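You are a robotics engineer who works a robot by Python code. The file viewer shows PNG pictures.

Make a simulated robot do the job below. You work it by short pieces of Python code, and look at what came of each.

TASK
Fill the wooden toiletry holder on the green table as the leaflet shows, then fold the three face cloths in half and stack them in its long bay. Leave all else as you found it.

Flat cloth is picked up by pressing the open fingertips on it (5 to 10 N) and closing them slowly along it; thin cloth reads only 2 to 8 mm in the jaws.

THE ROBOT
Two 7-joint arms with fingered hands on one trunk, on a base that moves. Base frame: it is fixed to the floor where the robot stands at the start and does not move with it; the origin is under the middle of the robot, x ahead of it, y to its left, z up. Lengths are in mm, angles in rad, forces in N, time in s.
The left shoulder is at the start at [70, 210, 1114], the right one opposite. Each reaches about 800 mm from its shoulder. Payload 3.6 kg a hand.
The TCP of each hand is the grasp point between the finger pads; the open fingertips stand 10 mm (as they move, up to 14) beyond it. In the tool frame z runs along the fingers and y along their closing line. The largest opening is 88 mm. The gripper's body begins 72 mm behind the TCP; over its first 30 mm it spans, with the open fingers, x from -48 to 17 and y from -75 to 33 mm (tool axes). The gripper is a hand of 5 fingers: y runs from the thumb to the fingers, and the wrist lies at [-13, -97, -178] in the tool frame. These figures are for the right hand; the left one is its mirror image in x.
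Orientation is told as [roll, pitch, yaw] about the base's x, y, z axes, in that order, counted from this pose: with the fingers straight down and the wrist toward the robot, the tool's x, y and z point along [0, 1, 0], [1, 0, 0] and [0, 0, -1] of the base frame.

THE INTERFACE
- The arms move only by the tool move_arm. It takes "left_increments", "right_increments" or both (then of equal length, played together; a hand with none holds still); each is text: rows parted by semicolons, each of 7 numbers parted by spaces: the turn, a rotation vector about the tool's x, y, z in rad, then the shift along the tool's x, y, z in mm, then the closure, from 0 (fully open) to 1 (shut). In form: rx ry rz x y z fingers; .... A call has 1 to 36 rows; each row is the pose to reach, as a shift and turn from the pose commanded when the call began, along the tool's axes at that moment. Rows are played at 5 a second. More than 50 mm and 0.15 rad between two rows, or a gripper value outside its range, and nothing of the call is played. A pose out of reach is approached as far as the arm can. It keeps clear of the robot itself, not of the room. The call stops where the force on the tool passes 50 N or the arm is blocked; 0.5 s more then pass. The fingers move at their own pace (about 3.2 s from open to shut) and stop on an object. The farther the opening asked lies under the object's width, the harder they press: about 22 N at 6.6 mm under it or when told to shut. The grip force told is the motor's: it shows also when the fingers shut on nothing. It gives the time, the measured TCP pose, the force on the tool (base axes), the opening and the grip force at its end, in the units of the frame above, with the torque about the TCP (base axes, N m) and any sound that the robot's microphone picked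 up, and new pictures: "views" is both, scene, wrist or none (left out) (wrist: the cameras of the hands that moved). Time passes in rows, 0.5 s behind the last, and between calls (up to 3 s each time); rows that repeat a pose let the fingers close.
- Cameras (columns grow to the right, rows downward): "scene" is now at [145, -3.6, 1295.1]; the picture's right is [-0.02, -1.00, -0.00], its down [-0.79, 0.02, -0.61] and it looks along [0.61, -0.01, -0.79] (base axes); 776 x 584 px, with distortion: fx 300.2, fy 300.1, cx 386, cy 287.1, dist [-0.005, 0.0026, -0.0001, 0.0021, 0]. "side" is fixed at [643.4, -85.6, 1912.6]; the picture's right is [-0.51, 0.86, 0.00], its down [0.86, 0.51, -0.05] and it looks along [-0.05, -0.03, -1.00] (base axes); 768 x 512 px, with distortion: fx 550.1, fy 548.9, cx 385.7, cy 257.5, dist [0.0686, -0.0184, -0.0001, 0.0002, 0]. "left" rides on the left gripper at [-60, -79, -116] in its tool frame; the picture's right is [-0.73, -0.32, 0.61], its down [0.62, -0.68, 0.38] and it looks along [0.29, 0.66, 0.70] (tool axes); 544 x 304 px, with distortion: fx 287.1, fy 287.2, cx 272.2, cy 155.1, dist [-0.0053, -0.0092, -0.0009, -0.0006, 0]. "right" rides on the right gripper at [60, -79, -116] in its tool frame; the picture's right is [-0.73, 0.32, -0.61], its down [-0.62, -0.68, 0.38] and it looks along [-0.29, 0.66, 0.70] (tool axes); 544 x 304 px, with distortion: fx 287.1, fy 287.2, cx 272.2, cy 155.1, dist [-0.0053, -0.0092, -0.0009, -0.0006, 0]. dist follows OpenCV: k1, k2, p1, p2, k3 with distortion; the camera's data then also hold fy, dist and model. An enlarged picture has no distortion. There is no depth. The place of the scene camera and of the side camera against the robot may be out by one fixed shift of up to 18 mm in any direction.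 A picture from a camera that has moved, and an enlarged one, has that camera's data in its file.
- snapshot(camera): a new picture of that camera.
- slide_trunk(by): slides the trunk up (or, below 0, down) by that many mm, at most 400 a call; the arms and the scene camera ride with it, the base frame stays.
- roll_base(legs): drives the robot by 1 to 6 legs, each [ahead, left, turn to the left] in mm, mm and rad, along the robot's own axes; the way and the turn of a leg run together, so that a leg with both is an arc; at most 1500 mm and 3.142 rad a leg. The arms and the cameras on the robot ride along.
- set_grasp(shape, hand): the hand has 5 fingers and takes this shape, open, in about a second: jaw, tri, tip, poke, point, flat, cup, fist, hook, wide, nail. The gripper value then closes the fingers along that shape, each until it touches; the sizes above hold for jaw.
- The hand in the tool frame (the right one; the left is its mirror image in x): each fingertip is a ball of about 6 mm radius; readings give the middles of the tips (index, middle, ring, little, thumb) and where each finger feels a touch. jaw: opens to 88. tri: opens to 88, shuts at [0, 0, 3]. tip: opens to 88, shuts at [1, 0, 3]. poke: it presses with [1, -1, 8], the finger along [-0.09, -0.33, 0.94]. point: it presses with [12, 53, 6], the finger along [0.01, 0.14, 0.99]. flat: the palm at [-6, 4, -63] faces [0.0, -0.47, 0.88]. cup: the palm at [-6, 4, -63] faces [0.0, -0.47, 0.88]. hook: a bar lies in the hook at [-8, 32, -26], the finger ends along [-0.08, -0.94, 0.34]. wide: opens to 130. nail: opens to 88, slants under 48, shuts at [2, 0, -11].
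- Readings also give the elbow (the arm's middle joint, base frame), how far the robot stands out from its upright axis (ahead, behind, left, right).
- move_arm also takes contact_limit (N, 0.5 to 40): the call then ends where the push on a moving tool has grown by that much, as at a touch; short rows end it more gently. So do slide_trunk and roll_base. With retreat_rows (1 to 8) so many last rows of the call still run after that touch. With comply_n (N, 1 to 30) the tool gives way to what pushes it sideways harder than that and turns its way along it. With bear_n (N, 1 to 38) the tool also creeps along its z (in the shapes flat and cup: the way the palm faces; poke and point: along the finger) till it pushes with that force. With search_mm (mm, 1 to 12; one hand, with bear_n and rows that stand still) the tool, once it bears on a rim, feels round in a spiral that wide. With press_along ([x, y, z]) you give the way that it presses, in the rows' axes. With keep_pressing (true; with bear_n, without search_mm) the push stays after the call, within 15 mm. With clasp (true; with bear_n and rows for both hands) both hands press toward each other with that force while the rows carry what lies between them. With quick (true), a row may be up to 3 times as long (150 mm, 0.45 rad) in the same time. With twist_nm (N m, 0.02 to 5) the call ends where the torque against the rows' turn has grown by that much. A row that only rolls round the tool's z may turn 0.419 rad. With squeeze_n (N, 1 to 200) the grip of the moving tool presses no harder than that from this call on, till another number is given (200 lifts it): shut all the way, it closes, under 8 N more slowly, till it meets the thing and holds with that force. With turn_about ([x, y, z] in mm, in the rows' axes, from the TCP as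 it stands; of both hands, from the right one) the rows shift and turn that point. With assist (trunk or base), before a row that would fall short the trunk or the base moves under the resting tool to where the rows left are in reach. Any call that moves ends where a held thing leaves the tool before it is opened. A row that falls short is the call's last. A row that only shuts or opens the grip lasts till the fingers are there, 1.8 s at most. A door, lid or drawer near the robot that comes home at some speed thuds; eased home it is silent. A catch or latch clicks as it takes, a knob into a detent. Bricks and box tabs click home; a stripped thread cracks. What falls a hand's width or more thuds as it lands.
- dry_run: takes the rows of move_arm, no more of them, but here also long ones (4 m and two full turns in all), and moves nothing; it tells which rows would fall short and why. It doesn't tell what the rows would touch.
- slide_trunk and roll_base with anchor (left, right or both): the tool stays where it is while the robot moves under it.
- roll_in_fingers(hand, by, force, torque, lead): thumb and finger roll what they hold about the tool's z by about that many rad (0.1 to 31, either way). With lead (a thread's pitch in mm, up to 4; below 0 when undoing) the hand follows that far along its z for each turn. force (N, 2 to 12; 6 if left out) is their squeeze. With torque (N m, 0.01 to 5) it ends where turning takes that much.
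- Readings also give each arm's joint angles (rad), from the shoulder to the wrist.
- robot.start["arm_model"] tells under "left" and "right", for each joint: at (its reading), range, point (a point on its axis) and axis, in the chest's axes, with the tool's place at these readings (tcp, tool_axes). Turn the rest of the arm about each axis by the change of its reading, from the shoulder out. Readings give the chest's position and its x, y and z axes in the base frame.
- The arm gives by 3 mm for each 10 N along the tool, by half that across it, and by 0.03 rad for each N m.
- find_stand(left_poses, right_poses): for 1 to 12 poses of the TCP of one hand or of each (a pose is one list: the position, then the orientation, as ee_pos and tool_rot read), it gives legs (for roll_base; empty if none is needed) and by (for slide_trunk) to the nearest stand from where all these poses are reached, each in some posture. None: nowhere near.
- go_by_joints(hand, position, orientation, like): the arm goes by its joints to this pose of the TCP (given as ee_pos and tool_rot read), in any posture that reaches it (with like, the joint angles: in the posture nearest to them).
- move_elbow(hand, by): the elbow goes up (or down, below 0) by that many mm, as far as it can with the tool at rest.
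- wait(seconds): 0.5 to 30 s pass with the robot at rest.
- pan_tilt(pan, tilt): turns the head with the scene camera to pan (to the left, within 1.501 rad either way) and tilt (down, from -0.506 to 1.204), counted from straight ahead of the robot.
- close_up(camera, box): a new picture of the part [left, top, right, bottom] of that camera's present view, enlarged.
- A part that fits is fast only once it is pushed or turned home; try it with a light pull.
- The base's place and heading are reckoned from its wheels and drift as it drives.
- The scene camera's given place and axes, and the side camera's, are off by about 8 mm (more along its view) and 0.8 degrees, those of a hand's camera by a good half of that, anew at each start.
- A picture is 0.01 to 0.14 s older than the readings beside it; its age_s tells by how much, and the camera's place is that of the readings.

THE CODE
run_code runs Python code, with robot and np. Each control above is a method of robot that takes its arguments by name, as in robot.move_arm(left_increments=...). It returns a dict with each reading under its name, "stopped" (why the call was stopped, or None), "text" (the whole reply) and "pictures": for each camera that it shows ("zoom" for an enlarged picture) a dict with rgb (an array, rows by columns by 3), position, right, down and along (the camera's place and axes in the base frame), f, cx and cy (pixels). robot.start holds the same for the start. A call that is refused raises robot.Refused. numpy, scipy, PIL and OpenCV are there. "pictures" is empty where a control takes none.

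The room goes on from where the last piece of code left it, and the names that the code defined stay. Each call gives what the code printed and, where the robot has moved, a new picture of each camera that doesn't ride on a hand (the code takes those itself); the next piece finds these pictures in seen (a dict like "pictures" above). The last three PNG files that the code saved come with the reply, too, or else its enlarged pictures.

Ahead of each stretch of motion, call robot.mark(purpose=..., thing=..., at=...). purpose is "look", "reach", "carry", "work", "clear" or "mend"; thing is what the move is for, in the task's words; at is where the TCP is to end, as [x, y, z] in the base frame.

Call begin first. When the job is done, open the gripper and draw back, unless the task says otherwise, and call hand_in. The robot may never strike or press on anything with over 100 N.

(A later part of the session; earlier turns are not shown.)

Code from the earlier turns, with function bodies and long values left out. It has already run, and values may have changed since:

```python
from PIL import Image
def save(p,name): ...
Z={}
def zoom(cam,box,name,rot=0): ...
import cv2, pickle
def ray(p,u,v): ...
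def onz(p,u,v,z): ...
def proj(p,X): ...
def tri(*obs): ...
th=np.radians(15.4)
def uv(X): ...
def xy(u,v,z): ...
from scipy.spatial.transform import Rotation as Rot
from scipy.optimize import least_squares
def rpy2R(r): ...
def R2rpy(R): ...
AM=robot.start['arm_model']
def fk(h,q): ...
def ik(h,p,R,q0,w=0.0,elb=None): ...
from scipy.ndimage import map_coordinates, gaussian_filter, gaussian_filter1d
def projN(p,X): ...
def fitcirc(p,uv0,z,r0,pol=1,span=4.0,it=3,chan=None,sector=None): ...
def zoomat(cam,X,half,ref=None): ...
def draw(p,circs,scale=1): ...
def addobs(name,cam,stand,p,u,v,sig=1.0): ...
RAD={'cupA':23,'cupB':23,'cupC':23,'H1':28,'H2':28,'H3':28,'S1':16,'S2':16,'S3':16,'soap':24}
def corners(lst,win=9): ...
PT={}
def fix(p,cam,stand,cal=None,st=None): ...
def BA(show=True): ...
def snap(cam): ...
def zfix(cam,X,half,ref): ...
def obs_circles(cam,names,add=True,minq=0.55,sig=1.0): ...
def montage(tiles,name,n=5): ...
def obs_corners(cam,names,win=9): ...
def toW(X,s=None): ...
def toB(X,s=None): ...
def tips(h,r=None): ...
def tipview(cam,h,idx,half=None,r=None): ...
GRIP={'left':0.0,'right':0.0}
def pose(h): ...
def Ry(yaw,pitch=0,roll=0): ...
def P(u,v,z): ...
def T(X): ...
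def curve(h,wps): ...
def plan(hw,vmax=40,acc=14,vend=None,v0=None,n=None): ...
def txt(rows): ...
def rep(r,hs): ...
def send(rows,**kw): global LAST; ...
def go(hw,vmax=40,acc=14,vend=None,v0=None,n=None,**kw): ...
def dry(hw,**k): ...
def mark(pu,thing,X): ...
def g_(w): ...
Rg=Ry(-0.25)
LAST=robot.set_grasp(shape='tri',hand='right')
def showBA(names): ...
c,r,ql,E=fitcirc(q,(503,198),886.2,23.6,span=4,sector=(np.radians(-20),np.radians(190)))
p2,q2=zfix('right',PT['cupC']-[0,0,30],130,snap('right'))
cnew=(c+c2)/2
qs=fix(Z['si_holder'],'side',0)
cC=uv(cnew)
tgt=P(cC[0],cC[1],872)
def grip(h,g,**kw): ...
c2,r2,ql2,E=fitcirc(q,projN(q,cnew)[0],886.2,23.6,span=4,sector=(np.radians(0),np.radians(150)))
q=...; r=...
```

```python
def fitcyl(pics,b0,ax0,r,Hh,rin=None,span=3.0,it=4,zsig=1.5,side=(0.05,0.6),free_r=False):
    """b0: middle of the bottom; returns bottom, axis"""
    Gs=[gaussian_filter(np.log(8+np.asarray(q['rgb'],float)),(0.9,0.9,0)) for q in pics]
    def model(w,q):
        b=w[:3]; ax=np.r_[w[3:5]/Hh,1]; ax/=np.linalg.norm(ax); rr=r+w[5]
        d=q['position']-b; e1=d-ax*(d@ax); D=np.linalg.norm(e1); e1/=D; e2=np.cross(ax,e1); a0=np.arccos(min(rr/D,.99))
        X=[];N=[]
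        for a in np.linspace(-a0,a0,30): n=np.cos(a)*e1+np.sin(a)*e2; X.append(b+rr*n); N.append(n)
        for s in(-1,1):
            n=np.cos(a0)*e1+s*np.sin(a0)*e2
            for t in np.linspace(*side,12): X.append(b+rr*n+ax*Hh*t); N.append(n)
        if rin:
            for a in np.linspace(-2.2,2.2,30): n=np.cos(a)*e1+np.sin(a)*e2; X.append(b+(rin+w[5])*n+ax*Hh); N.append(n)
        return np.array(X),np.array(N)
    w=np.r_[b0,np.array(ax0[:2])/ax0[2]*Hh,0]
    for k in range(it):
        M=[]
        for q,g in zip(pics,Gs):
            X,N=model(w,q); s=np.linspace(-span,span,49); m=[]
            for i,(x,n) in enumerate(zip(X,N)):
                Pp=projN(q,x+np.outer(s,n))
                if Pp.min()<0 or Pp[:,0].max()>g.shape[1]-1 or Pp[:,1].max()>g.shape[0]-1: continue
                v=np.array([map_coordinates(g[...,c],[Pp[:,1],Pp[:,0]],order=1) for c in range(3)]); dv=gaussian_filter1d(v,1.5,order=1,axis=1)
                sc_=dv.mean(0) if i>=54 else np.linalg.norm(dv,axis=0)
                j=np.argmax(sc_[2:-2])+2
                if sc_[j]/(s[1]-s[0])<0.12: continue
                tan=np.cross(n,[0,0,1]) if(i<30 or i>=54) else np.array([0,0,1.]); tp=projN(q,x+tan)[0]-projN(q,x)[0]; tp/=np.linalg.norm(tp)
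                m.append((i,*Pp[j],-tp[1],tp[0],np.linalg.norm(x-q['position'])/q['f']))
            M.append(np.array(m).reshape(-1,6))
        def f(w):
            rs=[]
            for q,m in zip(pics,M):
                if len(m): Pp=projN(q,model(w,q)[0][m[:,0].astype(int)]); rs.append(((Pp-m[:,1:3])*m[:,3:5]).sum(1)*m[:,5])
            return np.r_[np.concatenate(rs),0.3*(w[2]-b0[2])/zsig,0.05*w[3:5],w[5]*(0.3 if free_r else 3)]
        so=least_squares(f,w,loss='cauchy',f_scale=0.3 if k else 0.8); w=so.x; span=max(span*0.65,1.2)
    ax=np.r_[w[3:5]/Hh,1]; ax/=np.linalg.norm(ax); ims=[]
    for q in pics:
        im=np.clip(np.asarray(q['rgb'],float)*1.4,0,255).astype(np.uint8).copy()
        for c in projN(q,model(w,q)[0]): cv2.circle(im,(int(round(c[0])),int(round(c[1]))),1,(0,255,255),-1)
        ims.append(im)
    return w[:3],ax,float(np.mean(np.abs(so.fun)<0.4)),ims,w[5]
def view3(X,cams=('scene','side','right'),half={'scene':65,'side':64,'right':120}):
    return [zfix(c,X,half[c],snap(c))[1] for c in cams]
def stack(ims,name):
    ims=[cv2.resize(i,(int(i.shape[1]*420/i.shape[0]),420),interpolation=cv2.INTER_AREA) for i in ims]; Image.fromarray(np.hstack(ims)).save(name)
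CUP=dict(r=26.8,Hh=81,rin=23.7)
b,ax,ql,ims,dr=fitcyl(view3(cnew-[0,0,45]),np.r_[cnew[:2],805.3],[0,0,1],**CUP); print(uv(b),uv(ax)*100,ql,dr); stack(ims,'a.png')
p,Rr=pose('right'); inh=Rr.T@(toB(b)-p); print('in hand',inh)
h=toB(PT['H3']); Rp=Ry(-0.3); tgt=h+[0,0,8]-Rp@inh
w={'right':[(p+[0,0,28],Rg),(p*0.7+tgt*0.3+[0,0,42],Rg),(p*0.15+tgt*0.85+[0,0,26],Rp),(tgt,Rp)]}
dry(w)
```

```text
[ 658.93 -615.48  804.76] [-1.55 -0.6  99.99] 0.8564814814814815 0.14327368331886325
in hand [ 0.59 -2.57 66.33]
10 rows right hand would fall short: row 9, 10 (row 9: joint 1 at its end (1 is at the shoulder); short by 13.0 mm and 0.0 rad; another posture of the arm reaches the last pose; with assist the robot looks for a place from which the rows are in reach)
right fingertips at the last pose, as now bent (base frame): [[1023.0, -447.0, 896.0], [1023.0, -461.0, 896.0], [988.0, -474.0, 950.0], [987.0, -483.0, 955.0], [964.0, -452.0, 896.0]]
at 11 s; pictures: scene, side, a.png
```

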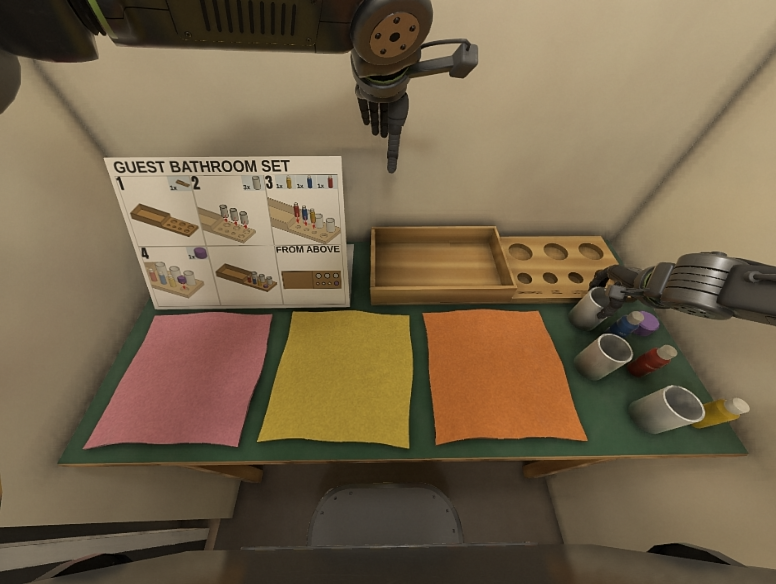

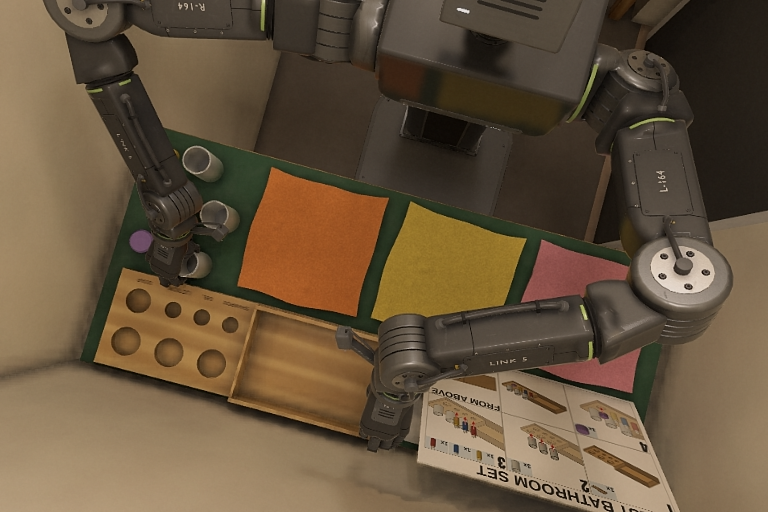

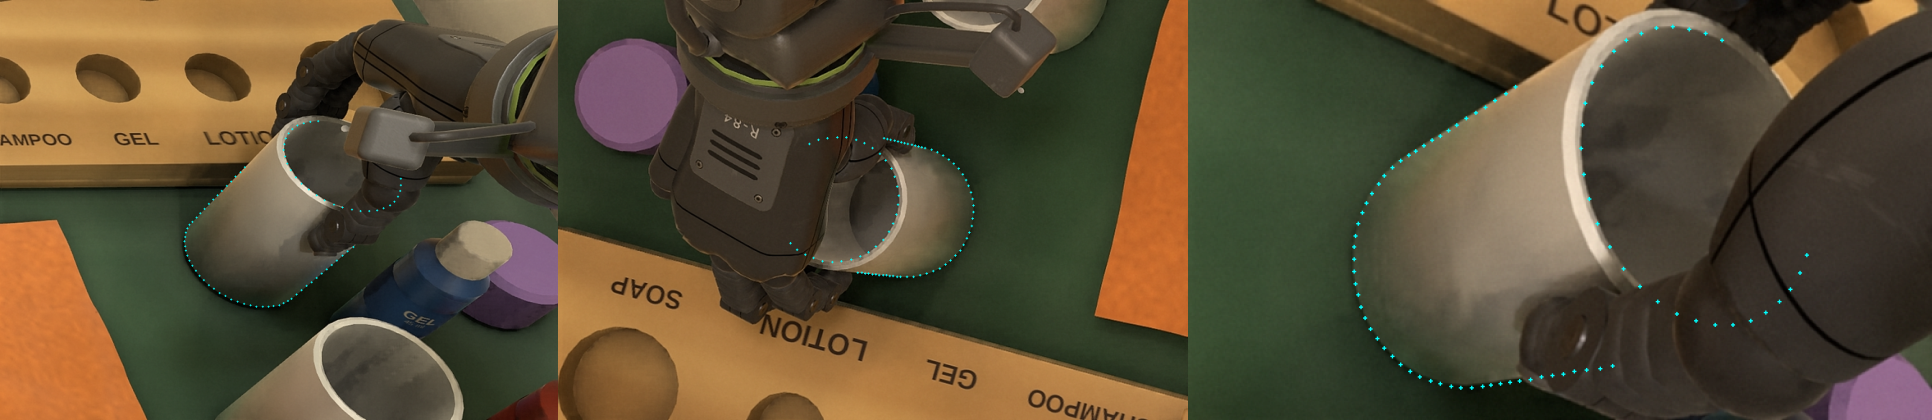

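```python
h=toB(PT['H1']); Rp=Ry(-0.25); tgt=h+[0,0,8]-Rp@inh
w={'right':[(p+[0,0,28],Rg),(p*0.7+tgt*0.3+[0,0,40],Rg),(p*0.15+tgt*0.85+[0,0,24],Rp),(tgt,Rp)]}
rows=plan(w)['right']; rows=np.vstack([rows,rows[-1]+[0,0,0,0,0,24,0]])
print(robot.dry_run(right_increments=txt(rows))['text'].split('\n')[0])
if 'every row' in robot.dry_run(right_increments=txt(rows))['text']:
    mark('carry','cup',tgt-[0,0,22])
    r=go(w,vmax=35,acc=12)
    p,Rr=pose('right'); b0=toW(p+Rr@inh)
    b,ax,ql,ims,dr=fitcyl(view3(b0+[0,0,30]),b0,[0,0,1],**CUP); print(uv(b),uv(ax)*100,ql,dr,'pred',uv(b0),'hole',uv(PT['H1'])); stack(ims,'a.png')
    o,t=obs_circles('right',['H1','S1','S2'],add=False); montage(t,'b.png',3)
```

```text
right hand would fall short: row 10 (row 10: joint 1, 2 at its end (1 is at the shoulder); short by 23.0 mm and 0.0 rad; another posture of the arm reaches the last pose; with assist the robot looks for a place from which the rows are in reach)
at 11 s; pictures: scene, side
```

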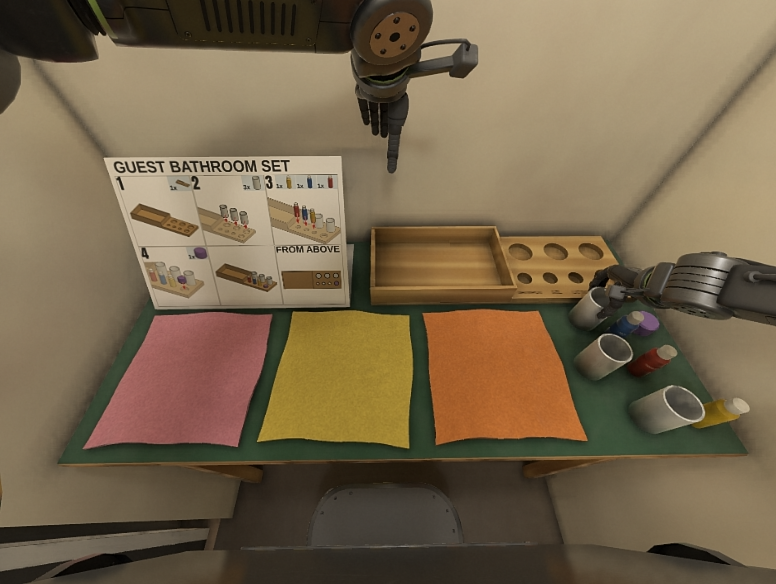

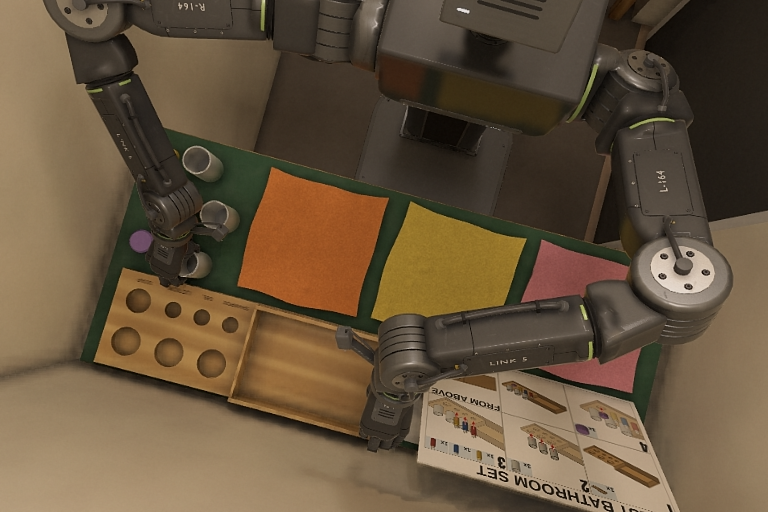

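```python
def chest(r=None):
    r=r or LAST; return np.array(r['chest position'],float),np.array(r['chest axes'],float).T
def toC(p,R,dz=0):
    c,A=chest(); return A.T@(p-c-[0,0,dz]),A.T@R
def selfmotion(h,p,R,q,sgn,step=0.08,n=60):
    out=[]; prev=None; lo,hi=np.array(AM[h]['range']).T; q=q.copy()
    def F(q):
        t,Rq,P_=fk(h,q); return np.r_[t-p,300*Rot.from_matrix(Rq@R.T).as_rotvec()]
    for i in range(n):
        for k in range(4):
            f=F(q); J=np.array([(F(q+1e-5*e)-f)/1e-5 for e in np.eye(7)]).T; q=q-np.linalg.pinv(J)@f
        if np.any(q<lo) or np.any(q>hi): break
        out.append((q.copy(),fk(h,q)[2][3]))
        v=np.linalg.svd(J)[2][-1]
        v=v*sgn*np.sign(v[0]) if prev is None else v*np.sign(v@prev); prev=v; q=q+step*v
    return out
q=np.array(LAST['right_joint angles']); pc,Rc=toC(p,Rr); print('fk err',fk('right',q)[0]-pc)
for sg in(1,-1):
    print('dir',sg)
    for qq,e in selfmotion('right',pc,Rc,q,sg,step=0.2,n=25): print('  ',qq,e.round())
for dz in(0,-40,-80,-120):
    for k in('H1','H2','H3'):
        pc,Rc=toC(toB(PT[k])+[0,0,52],Ry(-0.3),dz)
        a=ik('right',pc,Rc,q); b_=ik('right',pc,Rc,np.array([1.0,1.0,-0.9,1.1,1.0,-0.9,0.3]))
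        print(dz,k,a[0],round(a[1],1),'|',b_[0],round(b_[1],1))
```

```text
fk err [-2.01  1.5   1.57]
dir 1
   [-0.79  1.84  0.22  1.96  0.72 -0.64  1.37] [ 150. -503.   43.]
   [-0.74  1.92  0.12  1.96  0.68 -0.59  1.49] [ 162. -496.   62.]
   [-0.72  2.01  0.04  1.96  0.62 -0.53  1.62] [ 176. -486.   80.]
   [-0.72  2.09 -0.02  1.96  0.55 -0.48  1.77] [ 189. -475.   96.]
   [-0.73  2.16 -0.07  1.96  0.46 -0.45  1.92] [ 202. -464.  109.]
   [-0.74  2.23 -0.11  1.96  0.37 -0.42  2.08] [ 213. -453.  119.]
   [-0.75  2.29 -0.14  1.96  0.26 -0.4   2.23] [ 224. -442.  128.]
   [-0.76  2.35 -0.17  1.96  0.16 -0.38  2.39] [ 234. -431.  135.]
   [-0.78  2.4  -0.2   1.96  0.05 -0.38  2.54] [ 244. -420.  140.]
   [-0.79  2.46 -0.23  1.96 -0.06 -0.38  2.7 ] [ 253. -408.  145.]
   [-0.81  2.51 -0.26  1.96 -0.17 -0.39  2.85] [ 263. -396.  149.]
dir -1
   [-0.79  1.84  0.22  1.96  0.72 -0.64  1.37] [ 150. -503.   43.]
   [-0.87  1.78  0.35  1.96  0.75 -0.69  1.29] [ 140. -507.   27.]
   [-0.98  1.73  0.49  1.96  0.76 -0.72  1.23] [ 134. -509.   15.]
   [-1.1   1.7   0.64  1.96  0.76 -0.75  1.2 ] [ 130. -511.    7.]
0 H1 [-1.14  2.56  0.38  1.43  1.22 -0.42  1.51] 18.7 | [ 0.97  0.78 -0.97  1.34  0.68 -1.14  0.81] 0.0
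0 H2 [-1.14  2.56  0.17  1.27  1.69 -0.2   1.07] 15.0 | [ 0.98  0.87 -0.95  1.18  0.83 -1.    0.59] 0.0
0 H3 [-1.14  2.51  0.01  1.14  2.85 -0.15 -0.09] 32.0 | [ 1.04  0.87 -0.91  0.87  1.02 -0.9   0.25] 0.0
-40 H1 [-1.14  2.52  0.51  1.39  1.37 -0.53  1.29] 0.0 | [ 1.04  0.81 -0.96  1.39  0.73 -1.22  0.79] 0.0
-40 H2 [-1.14  2.44  0.39  1.23  1.71 -0.4   0.87] 0.0 | [ 1.04  0.9  -0.94  1.23  0.86 -1.09  0.58] 0.0
-40 H3 [-1.14  2.51  0.05  1.03  2.85 -0.28 -0.11] 10.2 | [ 1.09  0.91 -0.9   0.94  1.02 -0.99  0.27] 0.0
-80 H1 [-1.11  2.43  0.65  1.41  1.39 -0.67  1.17] 0.0 | [ 1.11  0.82 -0.95  1.41  0.77 -1.3   0.78] 0.0
-80 H2 [-1.14  2.31  0.66  1.26  1.56 -0.61  0.82] 0.0 | [ 1.11  0.91 -0.93  1.26  0.89 -1.17  0.56] 0.0
-80 H3 [-1.14  2.37  0.39  0.98  2.24 -0.48  0.22] 0.0 | [ 1.16  0.93 -0.9   0.98  1.02 -1.07  0.27] 0.0
-120 H1 [-1.04  2.41  0.68  1.42  1.46 -0.75  1.08] 0.0 | [ 1.18  0.82 -0.95  1.42  0.81 -1.37  0.75] 0.0
-120 H2 [-1.08  2.28  0.73  1.27  1.57 -0.72  0.76] 0.0 | [ 1.19  0.92 -0.92  1.27  0.91 -1.26  0.54] 0.0
-120 H3 [-1.14  2.26  0.69  0.99  1.91 -0.67  0.32] 0.0 | [ 1.23  0.93 -0.89  0.99  1.02 -1.16  0.26] 0.0
at 11 s; pictures: none, as the robot has not moved
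```

```python
def jpath(h,q0,q1,dz=0,n=9):
    c,A=chest()
    for t in np.linspace(0,1,n):
        qq=q0+(q1-q0)*t; tt,Rq,P_=fk(h,qq); Rr_=Rot.from_euler('z',-th).as_matrix()@A@Rq
        print('   ',T(c+[0,0,dz]+A@tt).round(),R2rpy(Rr_),'wrist',T(c+[0,0,dz]+A@P_[5]).round(),'elb',T(c+[0,0,dz]+A@P_[3]).round())
qg=np.array([1.0,1.0,-0.9,1.1,1.0,-0.9,0.3])
q0=ik('right',*toC(P(700,-580,960),Rg),q)[0]; print(q0)
for k in('H1',):
  for qg_ in (qg,np.array([0.5,0.8,-0.3,1.3,0.3,-1,1.0])):
    q1=ik('right',*toC(toB(PT[k])+[0,0,135],Ry(-0.25)),qg_)[0]; print(k,q1); jpath('right',q0,q1)
print('empty, trunk -70')
q0=ik('right',*toC(toB(PT['H2'])+[0,0,130],Ry(-0.3),-70),q)[0]; print(q0)
q1=ik('right',*toC(toB(PT['cupB'])+[0,0,70],Ry(-0.25),-70),np.array([0.5,1.4,-0.9,2.3,0.8,-0.9,1.2]))[0]; print(q1); jpath('right',q0,q1,-70)
for k in('cupB','cupA','yel','red','blue','jar'):
  for dz in (0,-70):
    pc,Rc=toC(toB(PT[k])-[0,0,12],Ry(-0.25),dz); a=ik('right',pc,Rc,np.array([0.8,1.2,-1.2,2.3,0.8,-0.9,1.2])); print(k,dz,a[0],round(a[1],1),a[2][3].round())
```

```text
[-0.64  2.01  0.3   1.97  1.07 -0.74  1.25]
H1 [ 1.11  0.83 -0.95  1.41  0.8  -1.28  0.72]
    [ 700. -580.  960.] [-0.   -0.   -0.25] wrist [ 603. -568. 1138.] elb [ 366. -682. 1267.]
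    [ 694. -657.  976.] [-0.01 -0.06 -0.41] wrist [ 591. -624. 1148.] elb [ 326. -700. 1245.]
    [ 683. -708.  972.] [ 0.02 -0.08 -0.54] wrist [ 580. -665. 1141.] elb [ 299. -711. 1210.]
    [ 679. -730.  952.] [ 0.06 -0.06 -0.61] wrist [ 579. -687. 1123.] elb [ 291. -714. 1167.]
    [ 689. -724.  926.] [ 0.09 -0.01 -0.63] wrist [ 592. -689. 1101.] elb [ 302. -709. 1126.]
    [ 716. -694.  907.] [ 0.11  0.03 -0.59] wrist [ 622. -670. 1085.] elb [ 330. -697. 1092.]
    [ 755. -647.  904.] [ 0.11  0.05 -0.5 ] wrist [ 661. -633. 1083.] elb [ 372. -677. 1072.]
    [ 798. -590.  921.] [ 0.08  0.04 -0.38] wrist [ 704. -581. 1101.] elb [ 421. -650. 1071.]
    [ 838. -530.  960.] [ 0.    0.   -0.25] wrist [ 741. -518. 1138.] elb [ 470. -618. 1089.]
H1 [ 0.93  0.7  -0.6   1.41  0.62 -1.4   0.57]
    [ 700. -580.  960.] [-0.   -0.   -0.25] wrist [ 603. -568. 1138.] elb [ 366. -682. 1267.]
    [ 699. -656.  981.] [-0.02 -0.08 -0.39] wrist [ 592. -622. 1150.] elb [ 325. -702. 1240.]
    [ 689. -710.  980.] [-0.01 -0.12 -0.51] wrist [ 582. -663. 1146.] elb [ 299. -712. 1201.]
    [ 685. -738.  963.] [ 0.02 -0.11 -0.59] wrist [ 580. -686. 1130.] elb [ 290. -714. 1154.]
    [ 693. -737.  939.] [ 0.04 -0.07 -0.62] wrist [ 593. -690. 1108.] elb [ 300. -706. 1108.]
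    [ 718. -711.  918.] [ 0.06 -0.03 -0.59] wrist [ 620. -674. 1092.] elb [ 329. -689. 1068.]
    [ 755. -664.  911.] [ 0.07  0.01 -0.51] wrist [ 659. -639. 1088.] elb [ 371. -664. 1043.]
    [ 798. -601.  924.] [ 0.05  0.02 -0.39] wrist [ 703. -586. 1102.] elb [ 422. -632. 1035.]
    [ 838. -530.  960.] [ 0.   -0.   -0.25] wrist [ 741. -518. 1138.] elb [ 473. -592. 1046.]
empty, trunk -70
[-1.04  2.27  0.75  1.26  1.6  -0.78  0.72]
[ 0.76  2.01 -0.81  2.44  1.21 -0.92  1.03]
    [ 838. -616.  955.] [-0.  -0.  -0.3] wrist [ 742. -599. 1133.] elb [ 457. -629. 1193.]
    [ 807. -638.  986.] [-0.08 -0.03 -0.3 ] wrist [ 710. -605. 1162.] elb [ 426. -638. 1225.]
    [ 769. -659. 1007.] [-0.15 -0.04 -0.31] wrist [ 674. -614. 1180.] elb [ 391. -648. 1247.]
    [ 727. -675. 1016.] [-0.18 -0.05 -0.33] wrist [ 634. -622. 1188.] elb [ 353. -657. 1260.]
    [ 684. -682. 1014.] [-0.19 -0.04 -0.35] wrist [ 594. -627. 1187.] elb [ 314. -666. 1263.]
    [ 644. -677. 1004.] [-0.17 -0.03 -0.36] wrist [ 555. -626. 1178.] elb [ 278. -674. 1257.]
    [ 609. -660.  988.] [-0.13 -0.01 -0.35] wrist [ 519. -617. 1165.] elb [ 245. -681. 1244.]
    [ 580. -629.  971.] [-0.07 -0.   -0.31] wrist [ 488. -600. 1149.] elb [ 219. -688. 1223.]
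    [ 556. -587.  956.] [-0.   -0.   -0.25] wrist [ 459. -575. 1134.] elb [ 200. -694. 1199.]
cupB 0 [ 0.77  1.75 -1.35  2.34  0.51 -0.81  1.39] 0.0 [  53. -516.   25.]
cupB -70 [ 0.87  1.87 -1.2   2.43  0.83 -0.88  1.19] 0.0 [  25. -510.   50.]
cupA 0 [ 0.94  2.1  -1.71  2.37  0.39 -0.47  1.32] 0.0 [ -39. -489.   73.]
cupA -70 [ 0.83  2.28 -1.43  2.46  0.82 -0.44  1.05] 0.0 [ -61. -461.  123.]
yel 0 [ 0.78  2.12 -1.61  2.11  0.67 -0.18  1.07] 0.0 [ -28. -486.   96.]
yel -70 [ 0.95  2.27 -1.5   2.18  1.44 -0.38  0.33] 0.0 [ -74. -462.  105.]
red 0 [ 0.77  1.89 -1.39  2.14  0.71 -0.5   1.13] 0.0 [  24. -509.   53.]
red -70 [ 0.84  2.01 -1.24  2.21  1.08 -0.6   0.85] 0.0 [  -5. -498.   78.]
blue 0 [ 0.78  1.67 -1.24  2.02  0.83 -0.68  1.03] 0.0 [  72. -517.   10.]
blue -70 [ 0.88  1.76 -1.13  2.08  1.06 -0.81  0.86] 0.0 [  52. -515.   30.]
jar 0 [ 0.73  1.53 -1.28  1.62  1.02 -0.46  0.72] 0.0 [ 101. -514.  -24.]
jar -70 [ 0.81  1.64 -1.2   1.73  1.18 -0.6   0.6 ] 0.0 [  80. -517.    4.]
at 11 s; pictures: none, as the robot has not moved
```

```python
q0=ik('right',*toC(toB(PT['H1'])+[0,0,52],Ry(-0.25),-80),q)[0]; print(q0)
for dz in (0,40):
  pc,Rc=toC(toB(PT['cupB'])+[0,0,70+dz/2],Ry(-0.25),dz)
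  qa=ik('right',pc,Rc,np.array([0.0,1.2,-0.5,2.3,0.4,-1.1,1.4]))[0]
  S=selfmotion('right',pc,Rc,qa,1,0.2,8)[::-1]+selfmotion('right',pc,Rc,qa,-1,0.2,8)
  for qq,e in S:
    c,A=chest(); X=np.array([T(c+[0,0,dz]+A@fk('right',q0+(qq-q0)*t)[0]) for t in np.linspace(0,1,21)])
    print(dz,qq,e.round(),'minV',X[:,1].min().round(),'minz',X[:,2].min().round(),'maxU',X[:,0].max().round())
for k in('H1','H2'):
    h=toB(PT[k]); Rp=Ry(-0.25); tgt=h+[0,0,8+70]-Rp@inh
    w={'right':[(p+[0,0,30],Rg),(p*0.75+tgt*0.25+[0,0,45],Rg),(tgt,Rp)]}
    rows=plan(w)['right']; rows=np.vstack([rows,rows[-1]+[0,0,0,0,0,24,0]])
    print(k,robot.dry_run(right_increments=txt(rows))['text'].split('\n')[0])
```

```text
[-1.11  2.42  0.65  1.41  1.41 -0.64  1.1 ]
0 [-0.62  1.05  0.7   2.43  0.87 -1.4   0.71] [   7. -484. -124.] minV -627.0 minz 949.0 maxU 838.0
0 [-0.62  1.05  0.7   2.43  0.87 -1.4   0.71] [   7. -484. -124.] minV -627.0 minz 949.0 maxU 838.0
0 [-0.75  1.12  0.78  2.44  0.89 -1.33  0.77] [   4. -494.  -98.] minV -611.0 minz 944.0 maxU 838.0
0 [-0.89  1.17  0.87  2.44  0.9  -1.26  0.83] [   2. -500.  -76.] minV -597.0 minz 936.0 maxU 838.0
0 [-1.04  1.21  0.98  2.44  0.91 -1.21  0.87] [   3. -505.  -56.] minV -587.0 minz 928.0 maxU 838.0
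40 [-0.56  0.97  0.61  2.42  0.8  -1.4   0.66] [   3. -471. -147.] minV -644.0 minz 972.0 maxU 838.0
40 [-0.56  0.97  0.61  2.42  0.8  -1.4   0.66] [   3. -471. -147.] minV -644.0 minz 972.0 maxU 838.0
40 [-0.68  1.06  0.67  2.42  0.82 -1.32  0.74] [   0. -485. -118.] minV -628.0 minz 970.0 maxU 838.0
40 [-0.82  1.13  0.75  2.42  0.83 -1.25  0.8 ] [  -0. -495.  -92.] minV -613.0 minz 966.0 maxU 838.0
40 [-0.96  1.18  0.84  2.42  0.84 -1.19  0.86] [   1. -501.  -70.] minV -598.0 minz 960.0 maxU 838.0
40 [-1.11  1.23  0.95  2.42  0.84 -1.14  0.92] [   3. -506.  -51.] minV -587.0 minz 953.0 maxU 838.0
H1 every row is in reach
H2 every row is in reach
at 11 s; pictures: scene, side
```

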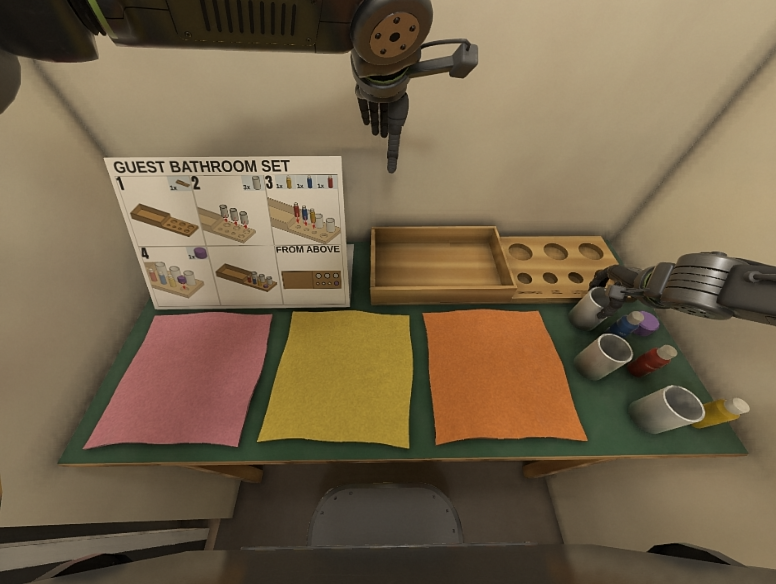

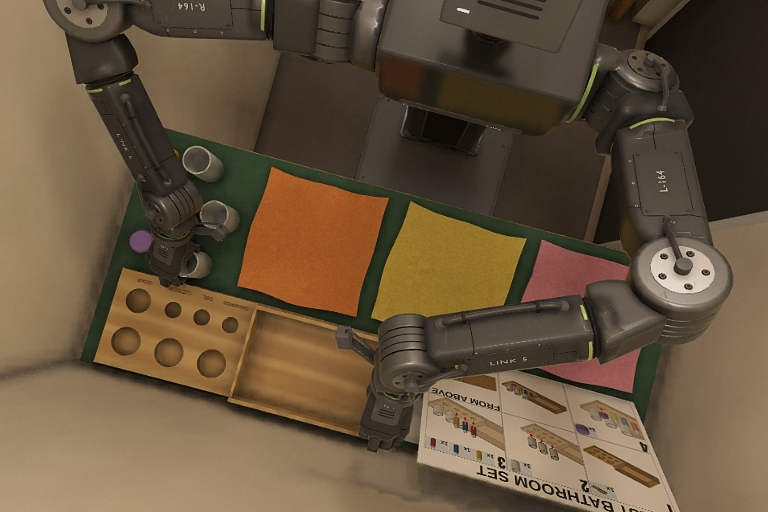

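```python
def best(h,p_,R_,dz,q0,low=True,chestpos=None):
    pc,Rc=toC(p_,R_,dz); lo,hi=np.array(AM[h]['range']).T; hi=hi.copy(); lo=lo.copy()
    if low: hi[1]=1.5
    def f(q):
        t,Rq,_=fk(h,q); m=np.minimum(q-lo,hi-q)
        return np.r_[t-pc,300*Rot.from_matrix(Rq@Rc.T).as_rotvec(),2*np.exp(-m/0.15),0.02*(q-q0)]
    s=least_squares(f,np.clip(q0,lo+.05,hi-.05),bounds=(lo,hi)); m=np.minimum(s.x-lo,hi-s.x)
    return s.x,np.linalg.norm(s.fun[:6]),m.min(),int(m.argmin())+1
TG={'cupA':(465,-647,872),'cupA^':(465,-647,925),'cupB':(556,-587,872),'cupB^':(556,-587,925),'yel':(461,-728,880),'yel^':(461,-728,925),'jar':(642,-729,826),'H3':(838,-701,876),'H2':(838,-616,876),'S1^':(756,-516,960),'soap':(756,-701,832)}
for dz in(0,40,80):
  for yaw in(-0.25,-0.5):
    print(dz,yaw,[ (k,)+tuple(np.round(best('right',P(*t),Ry(yaw),dz,np.array([0.,1.1,0.,2,0.8,-1.1,0.7]))[1:],2).tolist()) for k,t in TG.items()])
```

```text
0 -0.25 [('cupA', 0.02, 0.15, 4.0), ('cupA^', 0.05, 0.07, 4.0), ('cupB', 0.01, 0.17, 4.0), ('cupB^', 0.03, 0.1, 4.0), ('yel', 0.0, 0.28, 6.0), ('yel^', 0.01, 0.21, 6.0), ('jar', 0.0, 0.47, 6.0), ('H3', 0.0, 0.58, 2.0), ('H2', 0.0, 0.56, 2.0), ('S1^', 0.0, 0.42, 6.0), ('soap', 0.0, 0.49, 6.0)]
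0 -0.5 [('cupA', 0.04, 0.08, 4.0), ('cupA^', 0.11, 0.01, 4.0), ('cupB', 0.03, 0.14, 4.0), ('cupB^', 0.07, 0.07, 4.0), ('yel', 0.01, 0.26, 6.0), ('yel^', 0.01, 0.18, 6.0), ('jar', 0.0, 0.41, 6.0), ('H3', 0.0, 0.58, 2.0), ('H2', 0.0, 0.59, 6.0), ('S1^', 0.0, 0.3, 6.0), ('soap', 0.0, 0.44, 6.0)]
40 -0.25 [('cupA', 0.01, 0.22, 4.0), ('cupA^', 0.02, 0.12, 4.0), ('cupB', 0.0, 0.25, 4.0), ('cupB^', 0.02, 0.15, 4.0), ('yel', 0.0, 0.34, 6.0), ('yel^', 0.0, 0.27, 6.0), ('jar', 0.0, 0.54, 6.0), ('H3', 0.0, 0.66, 6.0), ('H2', 0.0, 0.61, 2.0), ('S1^', 0.0, 0.44, 2.0), ('soap', 0.0, 0.56, 6.0)]
40 -0.5 [('cupA', 0.01, 0.16, 4.0), ('cupA^', 0.05, 0.06, 4.0), ('cupB', 0.01, 0.21, 4.0), ('cupB^', 0.03, 0.12, 4.0), ('yel', 0.0, 0.32, 6.0), ('yel^', 0.01, 0.25, 6.0), ('jar', 0.0, 0.48, 6.0), ('H3', 0.0, 0.64, 2.0), ('H2', 0.0, 0.63, 6.0), ('S1^', 0.0, 0.33, 6.0), ('soap', 0.0, 0.51, 6.0)]
80 -0.25 [('cupA', 0.0, 0.31, 4.0), ('cupA^', 0.01, 0.19, 4.0), ('cupB', 0.0, 0.34, 4.0), ('cupB^', 0.01, 0.22, 4.0), ('yel', 0.0, 0.4, 1.0), ('yel^', 0.0, 0.33, 6.0), ('jar', 0.0, 0.61, 6.0), ('H3', 0.0, 0.53, 4.0), ('H2', 0.0, 0.67, 6.0), ('S1^', 0.0, 0.45, 2.0), ('soap', 0.0, 0.64, 6.0)]
80 -0.5 [('cupA', 0.0, 0.26, 4.0), ('cupA^', 0.02, 0.14, 4.0), ('cupB', 0.0, 0.3, 6.0), ('cupB^', 0.01, 0.19, 4.0), ('yel', 0.0, 0.39, 6.0), ('yel^', 0.0, 0.31, 6.0), ('jar', 0.0, 0.56, 6.0), ('H3', 0.0, 0.63, 4.0), ('H2', 0.0, 0.67, 6.0), ('S1^', 0.0, 0.37, 6.0), ('soap', 0.0, 0.59, 6.0)]
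at 11 s; pictures: none, as the robot has not moved
```

```python
h=toB(PT['H1']); Rp=Ry(-0.25); tgt=h+[0,0,8+70]-Rp@inh
mark('carry','cup',tgt-[0,0,92])
r=go({'right':[(p+[0,0,30],Rg),(p*0.75+tgt*0.25+[0,0,45],Rg),(tgt,Rp)]},vmax=35,acc=12)
print(r['right_fingertips'],r.get('right_touch'))
if r['stopped'] is None:
    LAST=robot.slide_trunk(by=-70); rep(LAST,['right'])
    p,Rr=pose('right'); b0=toW(p+Rr@inh)
    b,ax,ql,ims,dr=fitcyl(view3(b0+[0,0,30]),b0,[0,0,1],**CUP); print(uv(b),uv(ax)*100,ql,dr,'pred',uv(b0),'hole',uv(PT['H1'])); stack(ims,'a.png')
    o,t=obs_circles('right',['H1','S1','S2'],add=False); o2,t2=obs_circles('scene',['H1','S1','H2'],add=False); montage(t+t2,'b.png',6)
```

```text
t 13.6 stopped: None ['right_touch: [[7.6, 24.2, 4.3], [-7.9, 25.0, 3.6], -, -, [0.3, -27.0, 1.6]]']
  right UVZ [ 840.33 -531.3   969.7 ] rpy [0.003, 0.005, -0.25] F [-0.12 -0.07 -0.3 ] w 44.1 gf 13.5 elbow [ 487. -588. 1280.] q [-1.03  2.46  0.55  1.42  1.51 -0.6   1.07]
[[8.3, 26.7, 3.8], [-8.5, 29.2, 2.5], [-21.2, -3.9, -55.0], [-30.7, -5.1, -60.3], [-0.7, -30.9, 2.3]] [[7.6, 24.2, 4.3], [-7.9, 25.0, 3.6], None, None, [0.3, -27.0, 1.6]]
t 15.1 stopped: None ['right_touch: [[7.6, 24.0, 3.9], [-7.7, 25.3, 3.1], -, -, [1.1, -27.2, 3.2]]']
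  right UVZ [ 839.87 -531.48  900.  ] rpy [0.003, 0.003, -0.25] F [ 0.58 -0.16 -0.5 ] w 44.4 gf 14.7 elbow [ 487. -588. 1212.] q [-1.03  2.47  0.54  1.42  1.51 -0.59  1.07]
[ 837.23 -531.2   831.08] [ 1.12 -1.4  99.98] 0.5154185022026432 0.1412428316558403 pred [ 837.38 -530.03  833.68] hole [ 837.93 -530.    824.87]
right H1 d [0.84 0.98 0.  ] r 27.84 q 0.6 True
scene H1 d [-0.75  0.34  0.  ] r 28.07 q 0.67 True
scene S1 d [-0.91  0.22  0.  ] r 16.17 q 1.0 True
scene H2 d [-0.8  0.4  0. ] r 28.04 q 1.0 True
at 15 s; pictures: scene, side, a.png, b.png
```

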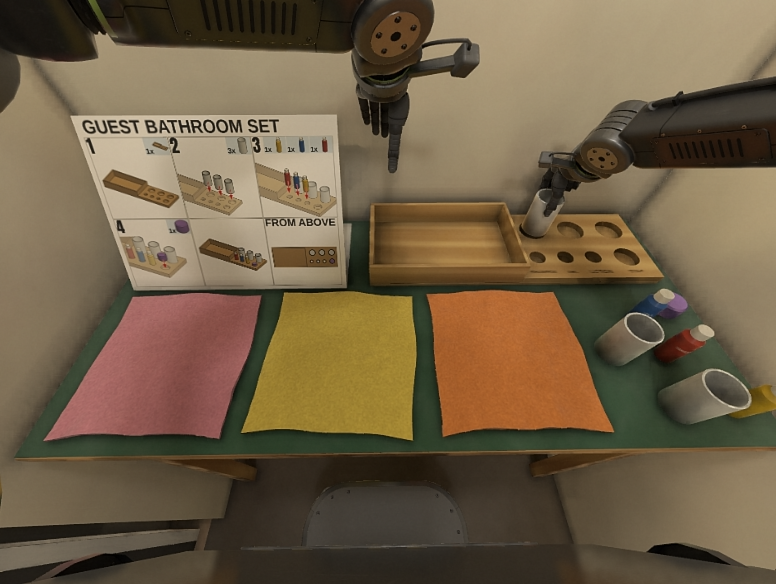

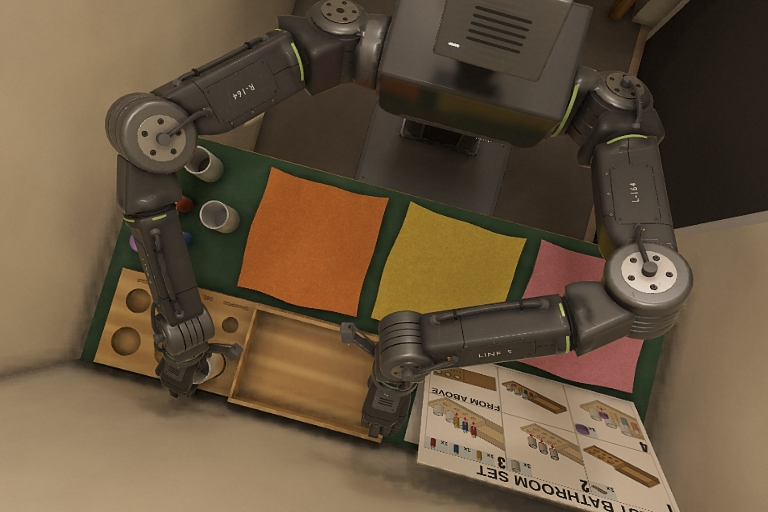

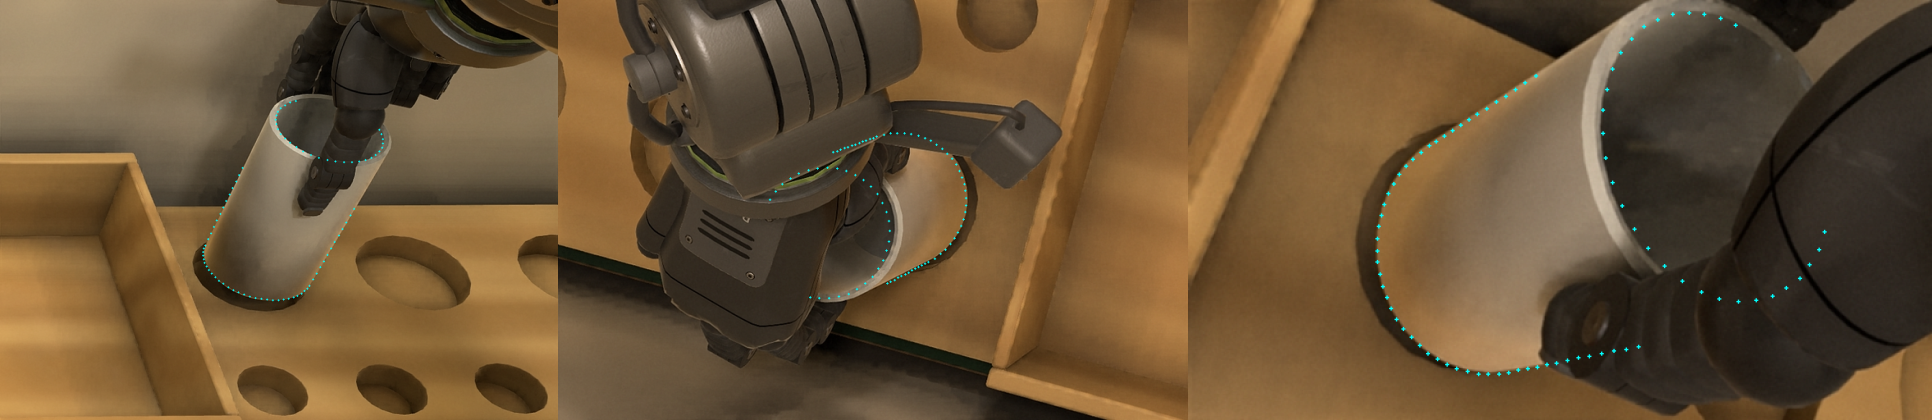

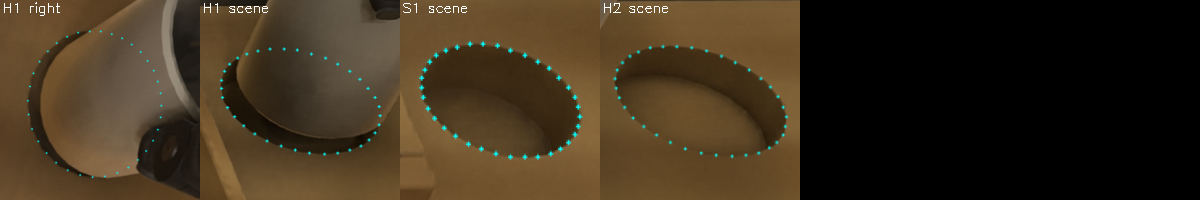

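```python
def relfit(hole,b0,obj,cams=('scene','side','right'),half=None,ax0=(0,0,1),name='a.png',span=3.0):
    pics=view3(b0+[0,0,obj['Hh']*0.35],cams,half or {'scene':65,'side':64,'right':120}); out=[]
    for cam,q in zip(cams,pics):
        X=PT[hole]; d=q['position']-X; a=np.arctan2(d[1],d[0]); g=gaussian_filter(np.log(8+np.asarray(q['rgb'],float).mean(2)),0.8)
        A=a+np.linspace(-1.25,1.25,50); D=np.c_[np.cos(A),np.sin(A),0*A]; s=np.linspace(-3,3,61); e=[]
        for dd in D:
            Pp=projN(q,X+np.outer(RAD[hole]+s,dd)); v=map_coordinates(g,[Pp[:,1],Pp[:,0]],order=1,mode='nearest'); e.append(s[np.argmax(gaussian_filter1d(v,1.5,order=1)[2:-2])+2])
        so=least_squares(lambda w:D[:,:2]@w-np.array(e),[0,0],loss='cauchy',f_scale=0.3); ql=np.mean(np.abs(so.fun)<0.4)
        q=dict(q)
        if ql>0.55: q['position']=q['position']-np.r_[so.x,0]
        print('  hole in',cam,so.x,round(ql,2)); out.append(q)
    b,ax,ql,ims,dr=fitcyl(out,b0,ax0,span=span,**obj); stack(ims,name)
    print('  bottom-hole',uv(b-PT[hole]),'tilt%',uv(ax)[:2]*100,'q',round(ql,2),'dr',round(dr,2),'bottom-pred',uv(b-b0)); return b,ax
RAD.update({k:28.0 for k in('H1','H2','H3')}); RAD.update({k:16.15 for k in('S1','S2','S3')}); RAD['soap']=24.05; RAD.update({k:23.7 for k in('cupA','cupB','cupC')})
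b,ax=relfit('H1',b0,CUP)
```

```text
hole in scene [-0.87  0.37] 1.0
  hole in side [-0.26  0.55] 0.64
  hole in right [0.96 0.72] 0.9
  bottom-hole [-2.06 -0.6   8.56] tilt% [-0.25 -0.55] q 0.79 dr -0.06 bottom-pred [-1.5  -0.57 -0.25]
at 15 s; pictures: a.png
```

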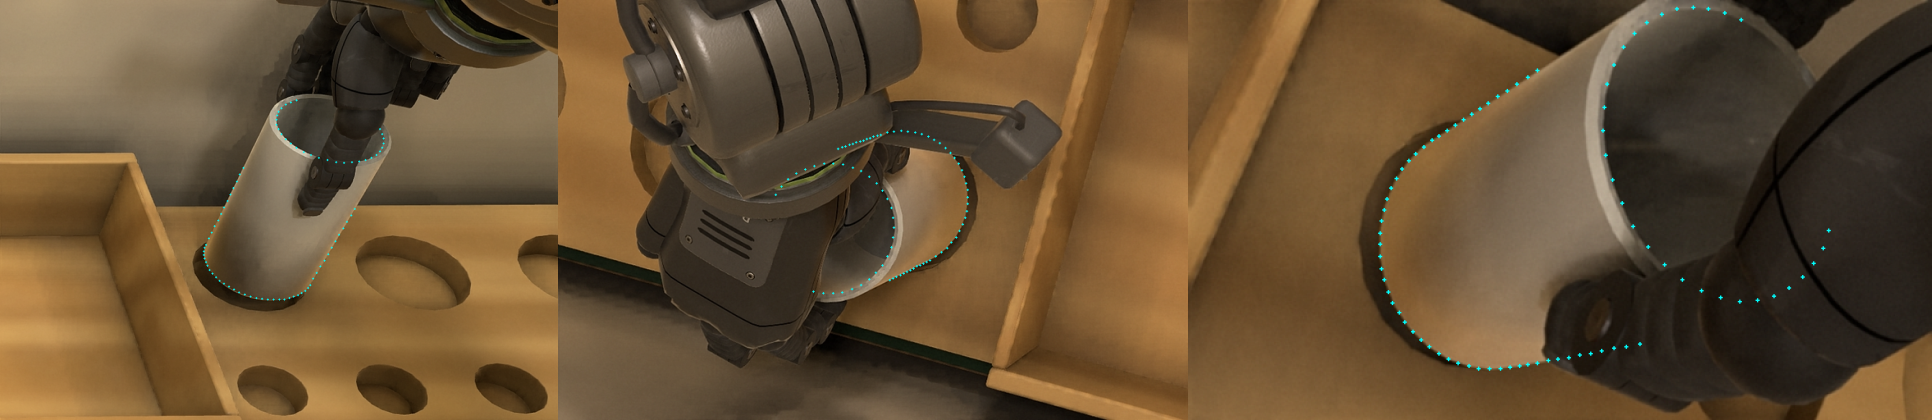

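```python
def insert(hole,b,depth=14,over=2.0,lim=4,Rn=None):
    p,Rr=pose('right'); d=toB(PT[hole])-toB(b); hz=-d[2]
    Rn=Rr if Rn is None else Rn
    ib=Rr.T@(toB(b)-p); e=toB(PT[hole])-Rn@ib
    rv=Rot.from_matrix(Rr.T@Rn).as_rotvec()
    zs=[max(hz-3,3),1.0]+list(np.linspace(1,-depth-over,5)[1:])
    rows=np.array([np.r_[rv,Rr.T@(e+[0,0,z]-p),GRIP['right']] for z in zs])
    r=send({'right':rows},contact_limit=lim); p2,R2=pose('right')
    print('  bottom under the top by',(toB(PT[hole])-(p2+R2@ib))); return (toB(PT[hole])-(p2+R2@ib))[2]
dep=insert('H1',b)
stack([q['rgb'].astype(np.uint8) for q in view3(PT['H1']+[0,0,15])],'a.png')
```

```text
t 17.0 stopped: stopped in row 6 (right hand): the force on the tool changed by as much as was asked; the commanded pose now lies on the row's line, as far along as the tool got ['right_touch: [[7.4, 24.1, 4.1], [-8.1, 25.1, 1.9], -, -, [0.7, -26.9, 2.8]]']
  right UVZ [ 842.85 -530.44  880.6 ] rpy [0.003, 0.005, -0.25] F [ 0.1  -0.03  1.  ] w 44.4 gf 13.9 elbow [ 495. -583. 1202.] q [-1.08  2.48  0.54  1.39  1.49 -0.56  1.1 ]
  bottom under the top by [-0.64 -0.68 10.83]
at 17 s; pictures: scene, side, a.png
```

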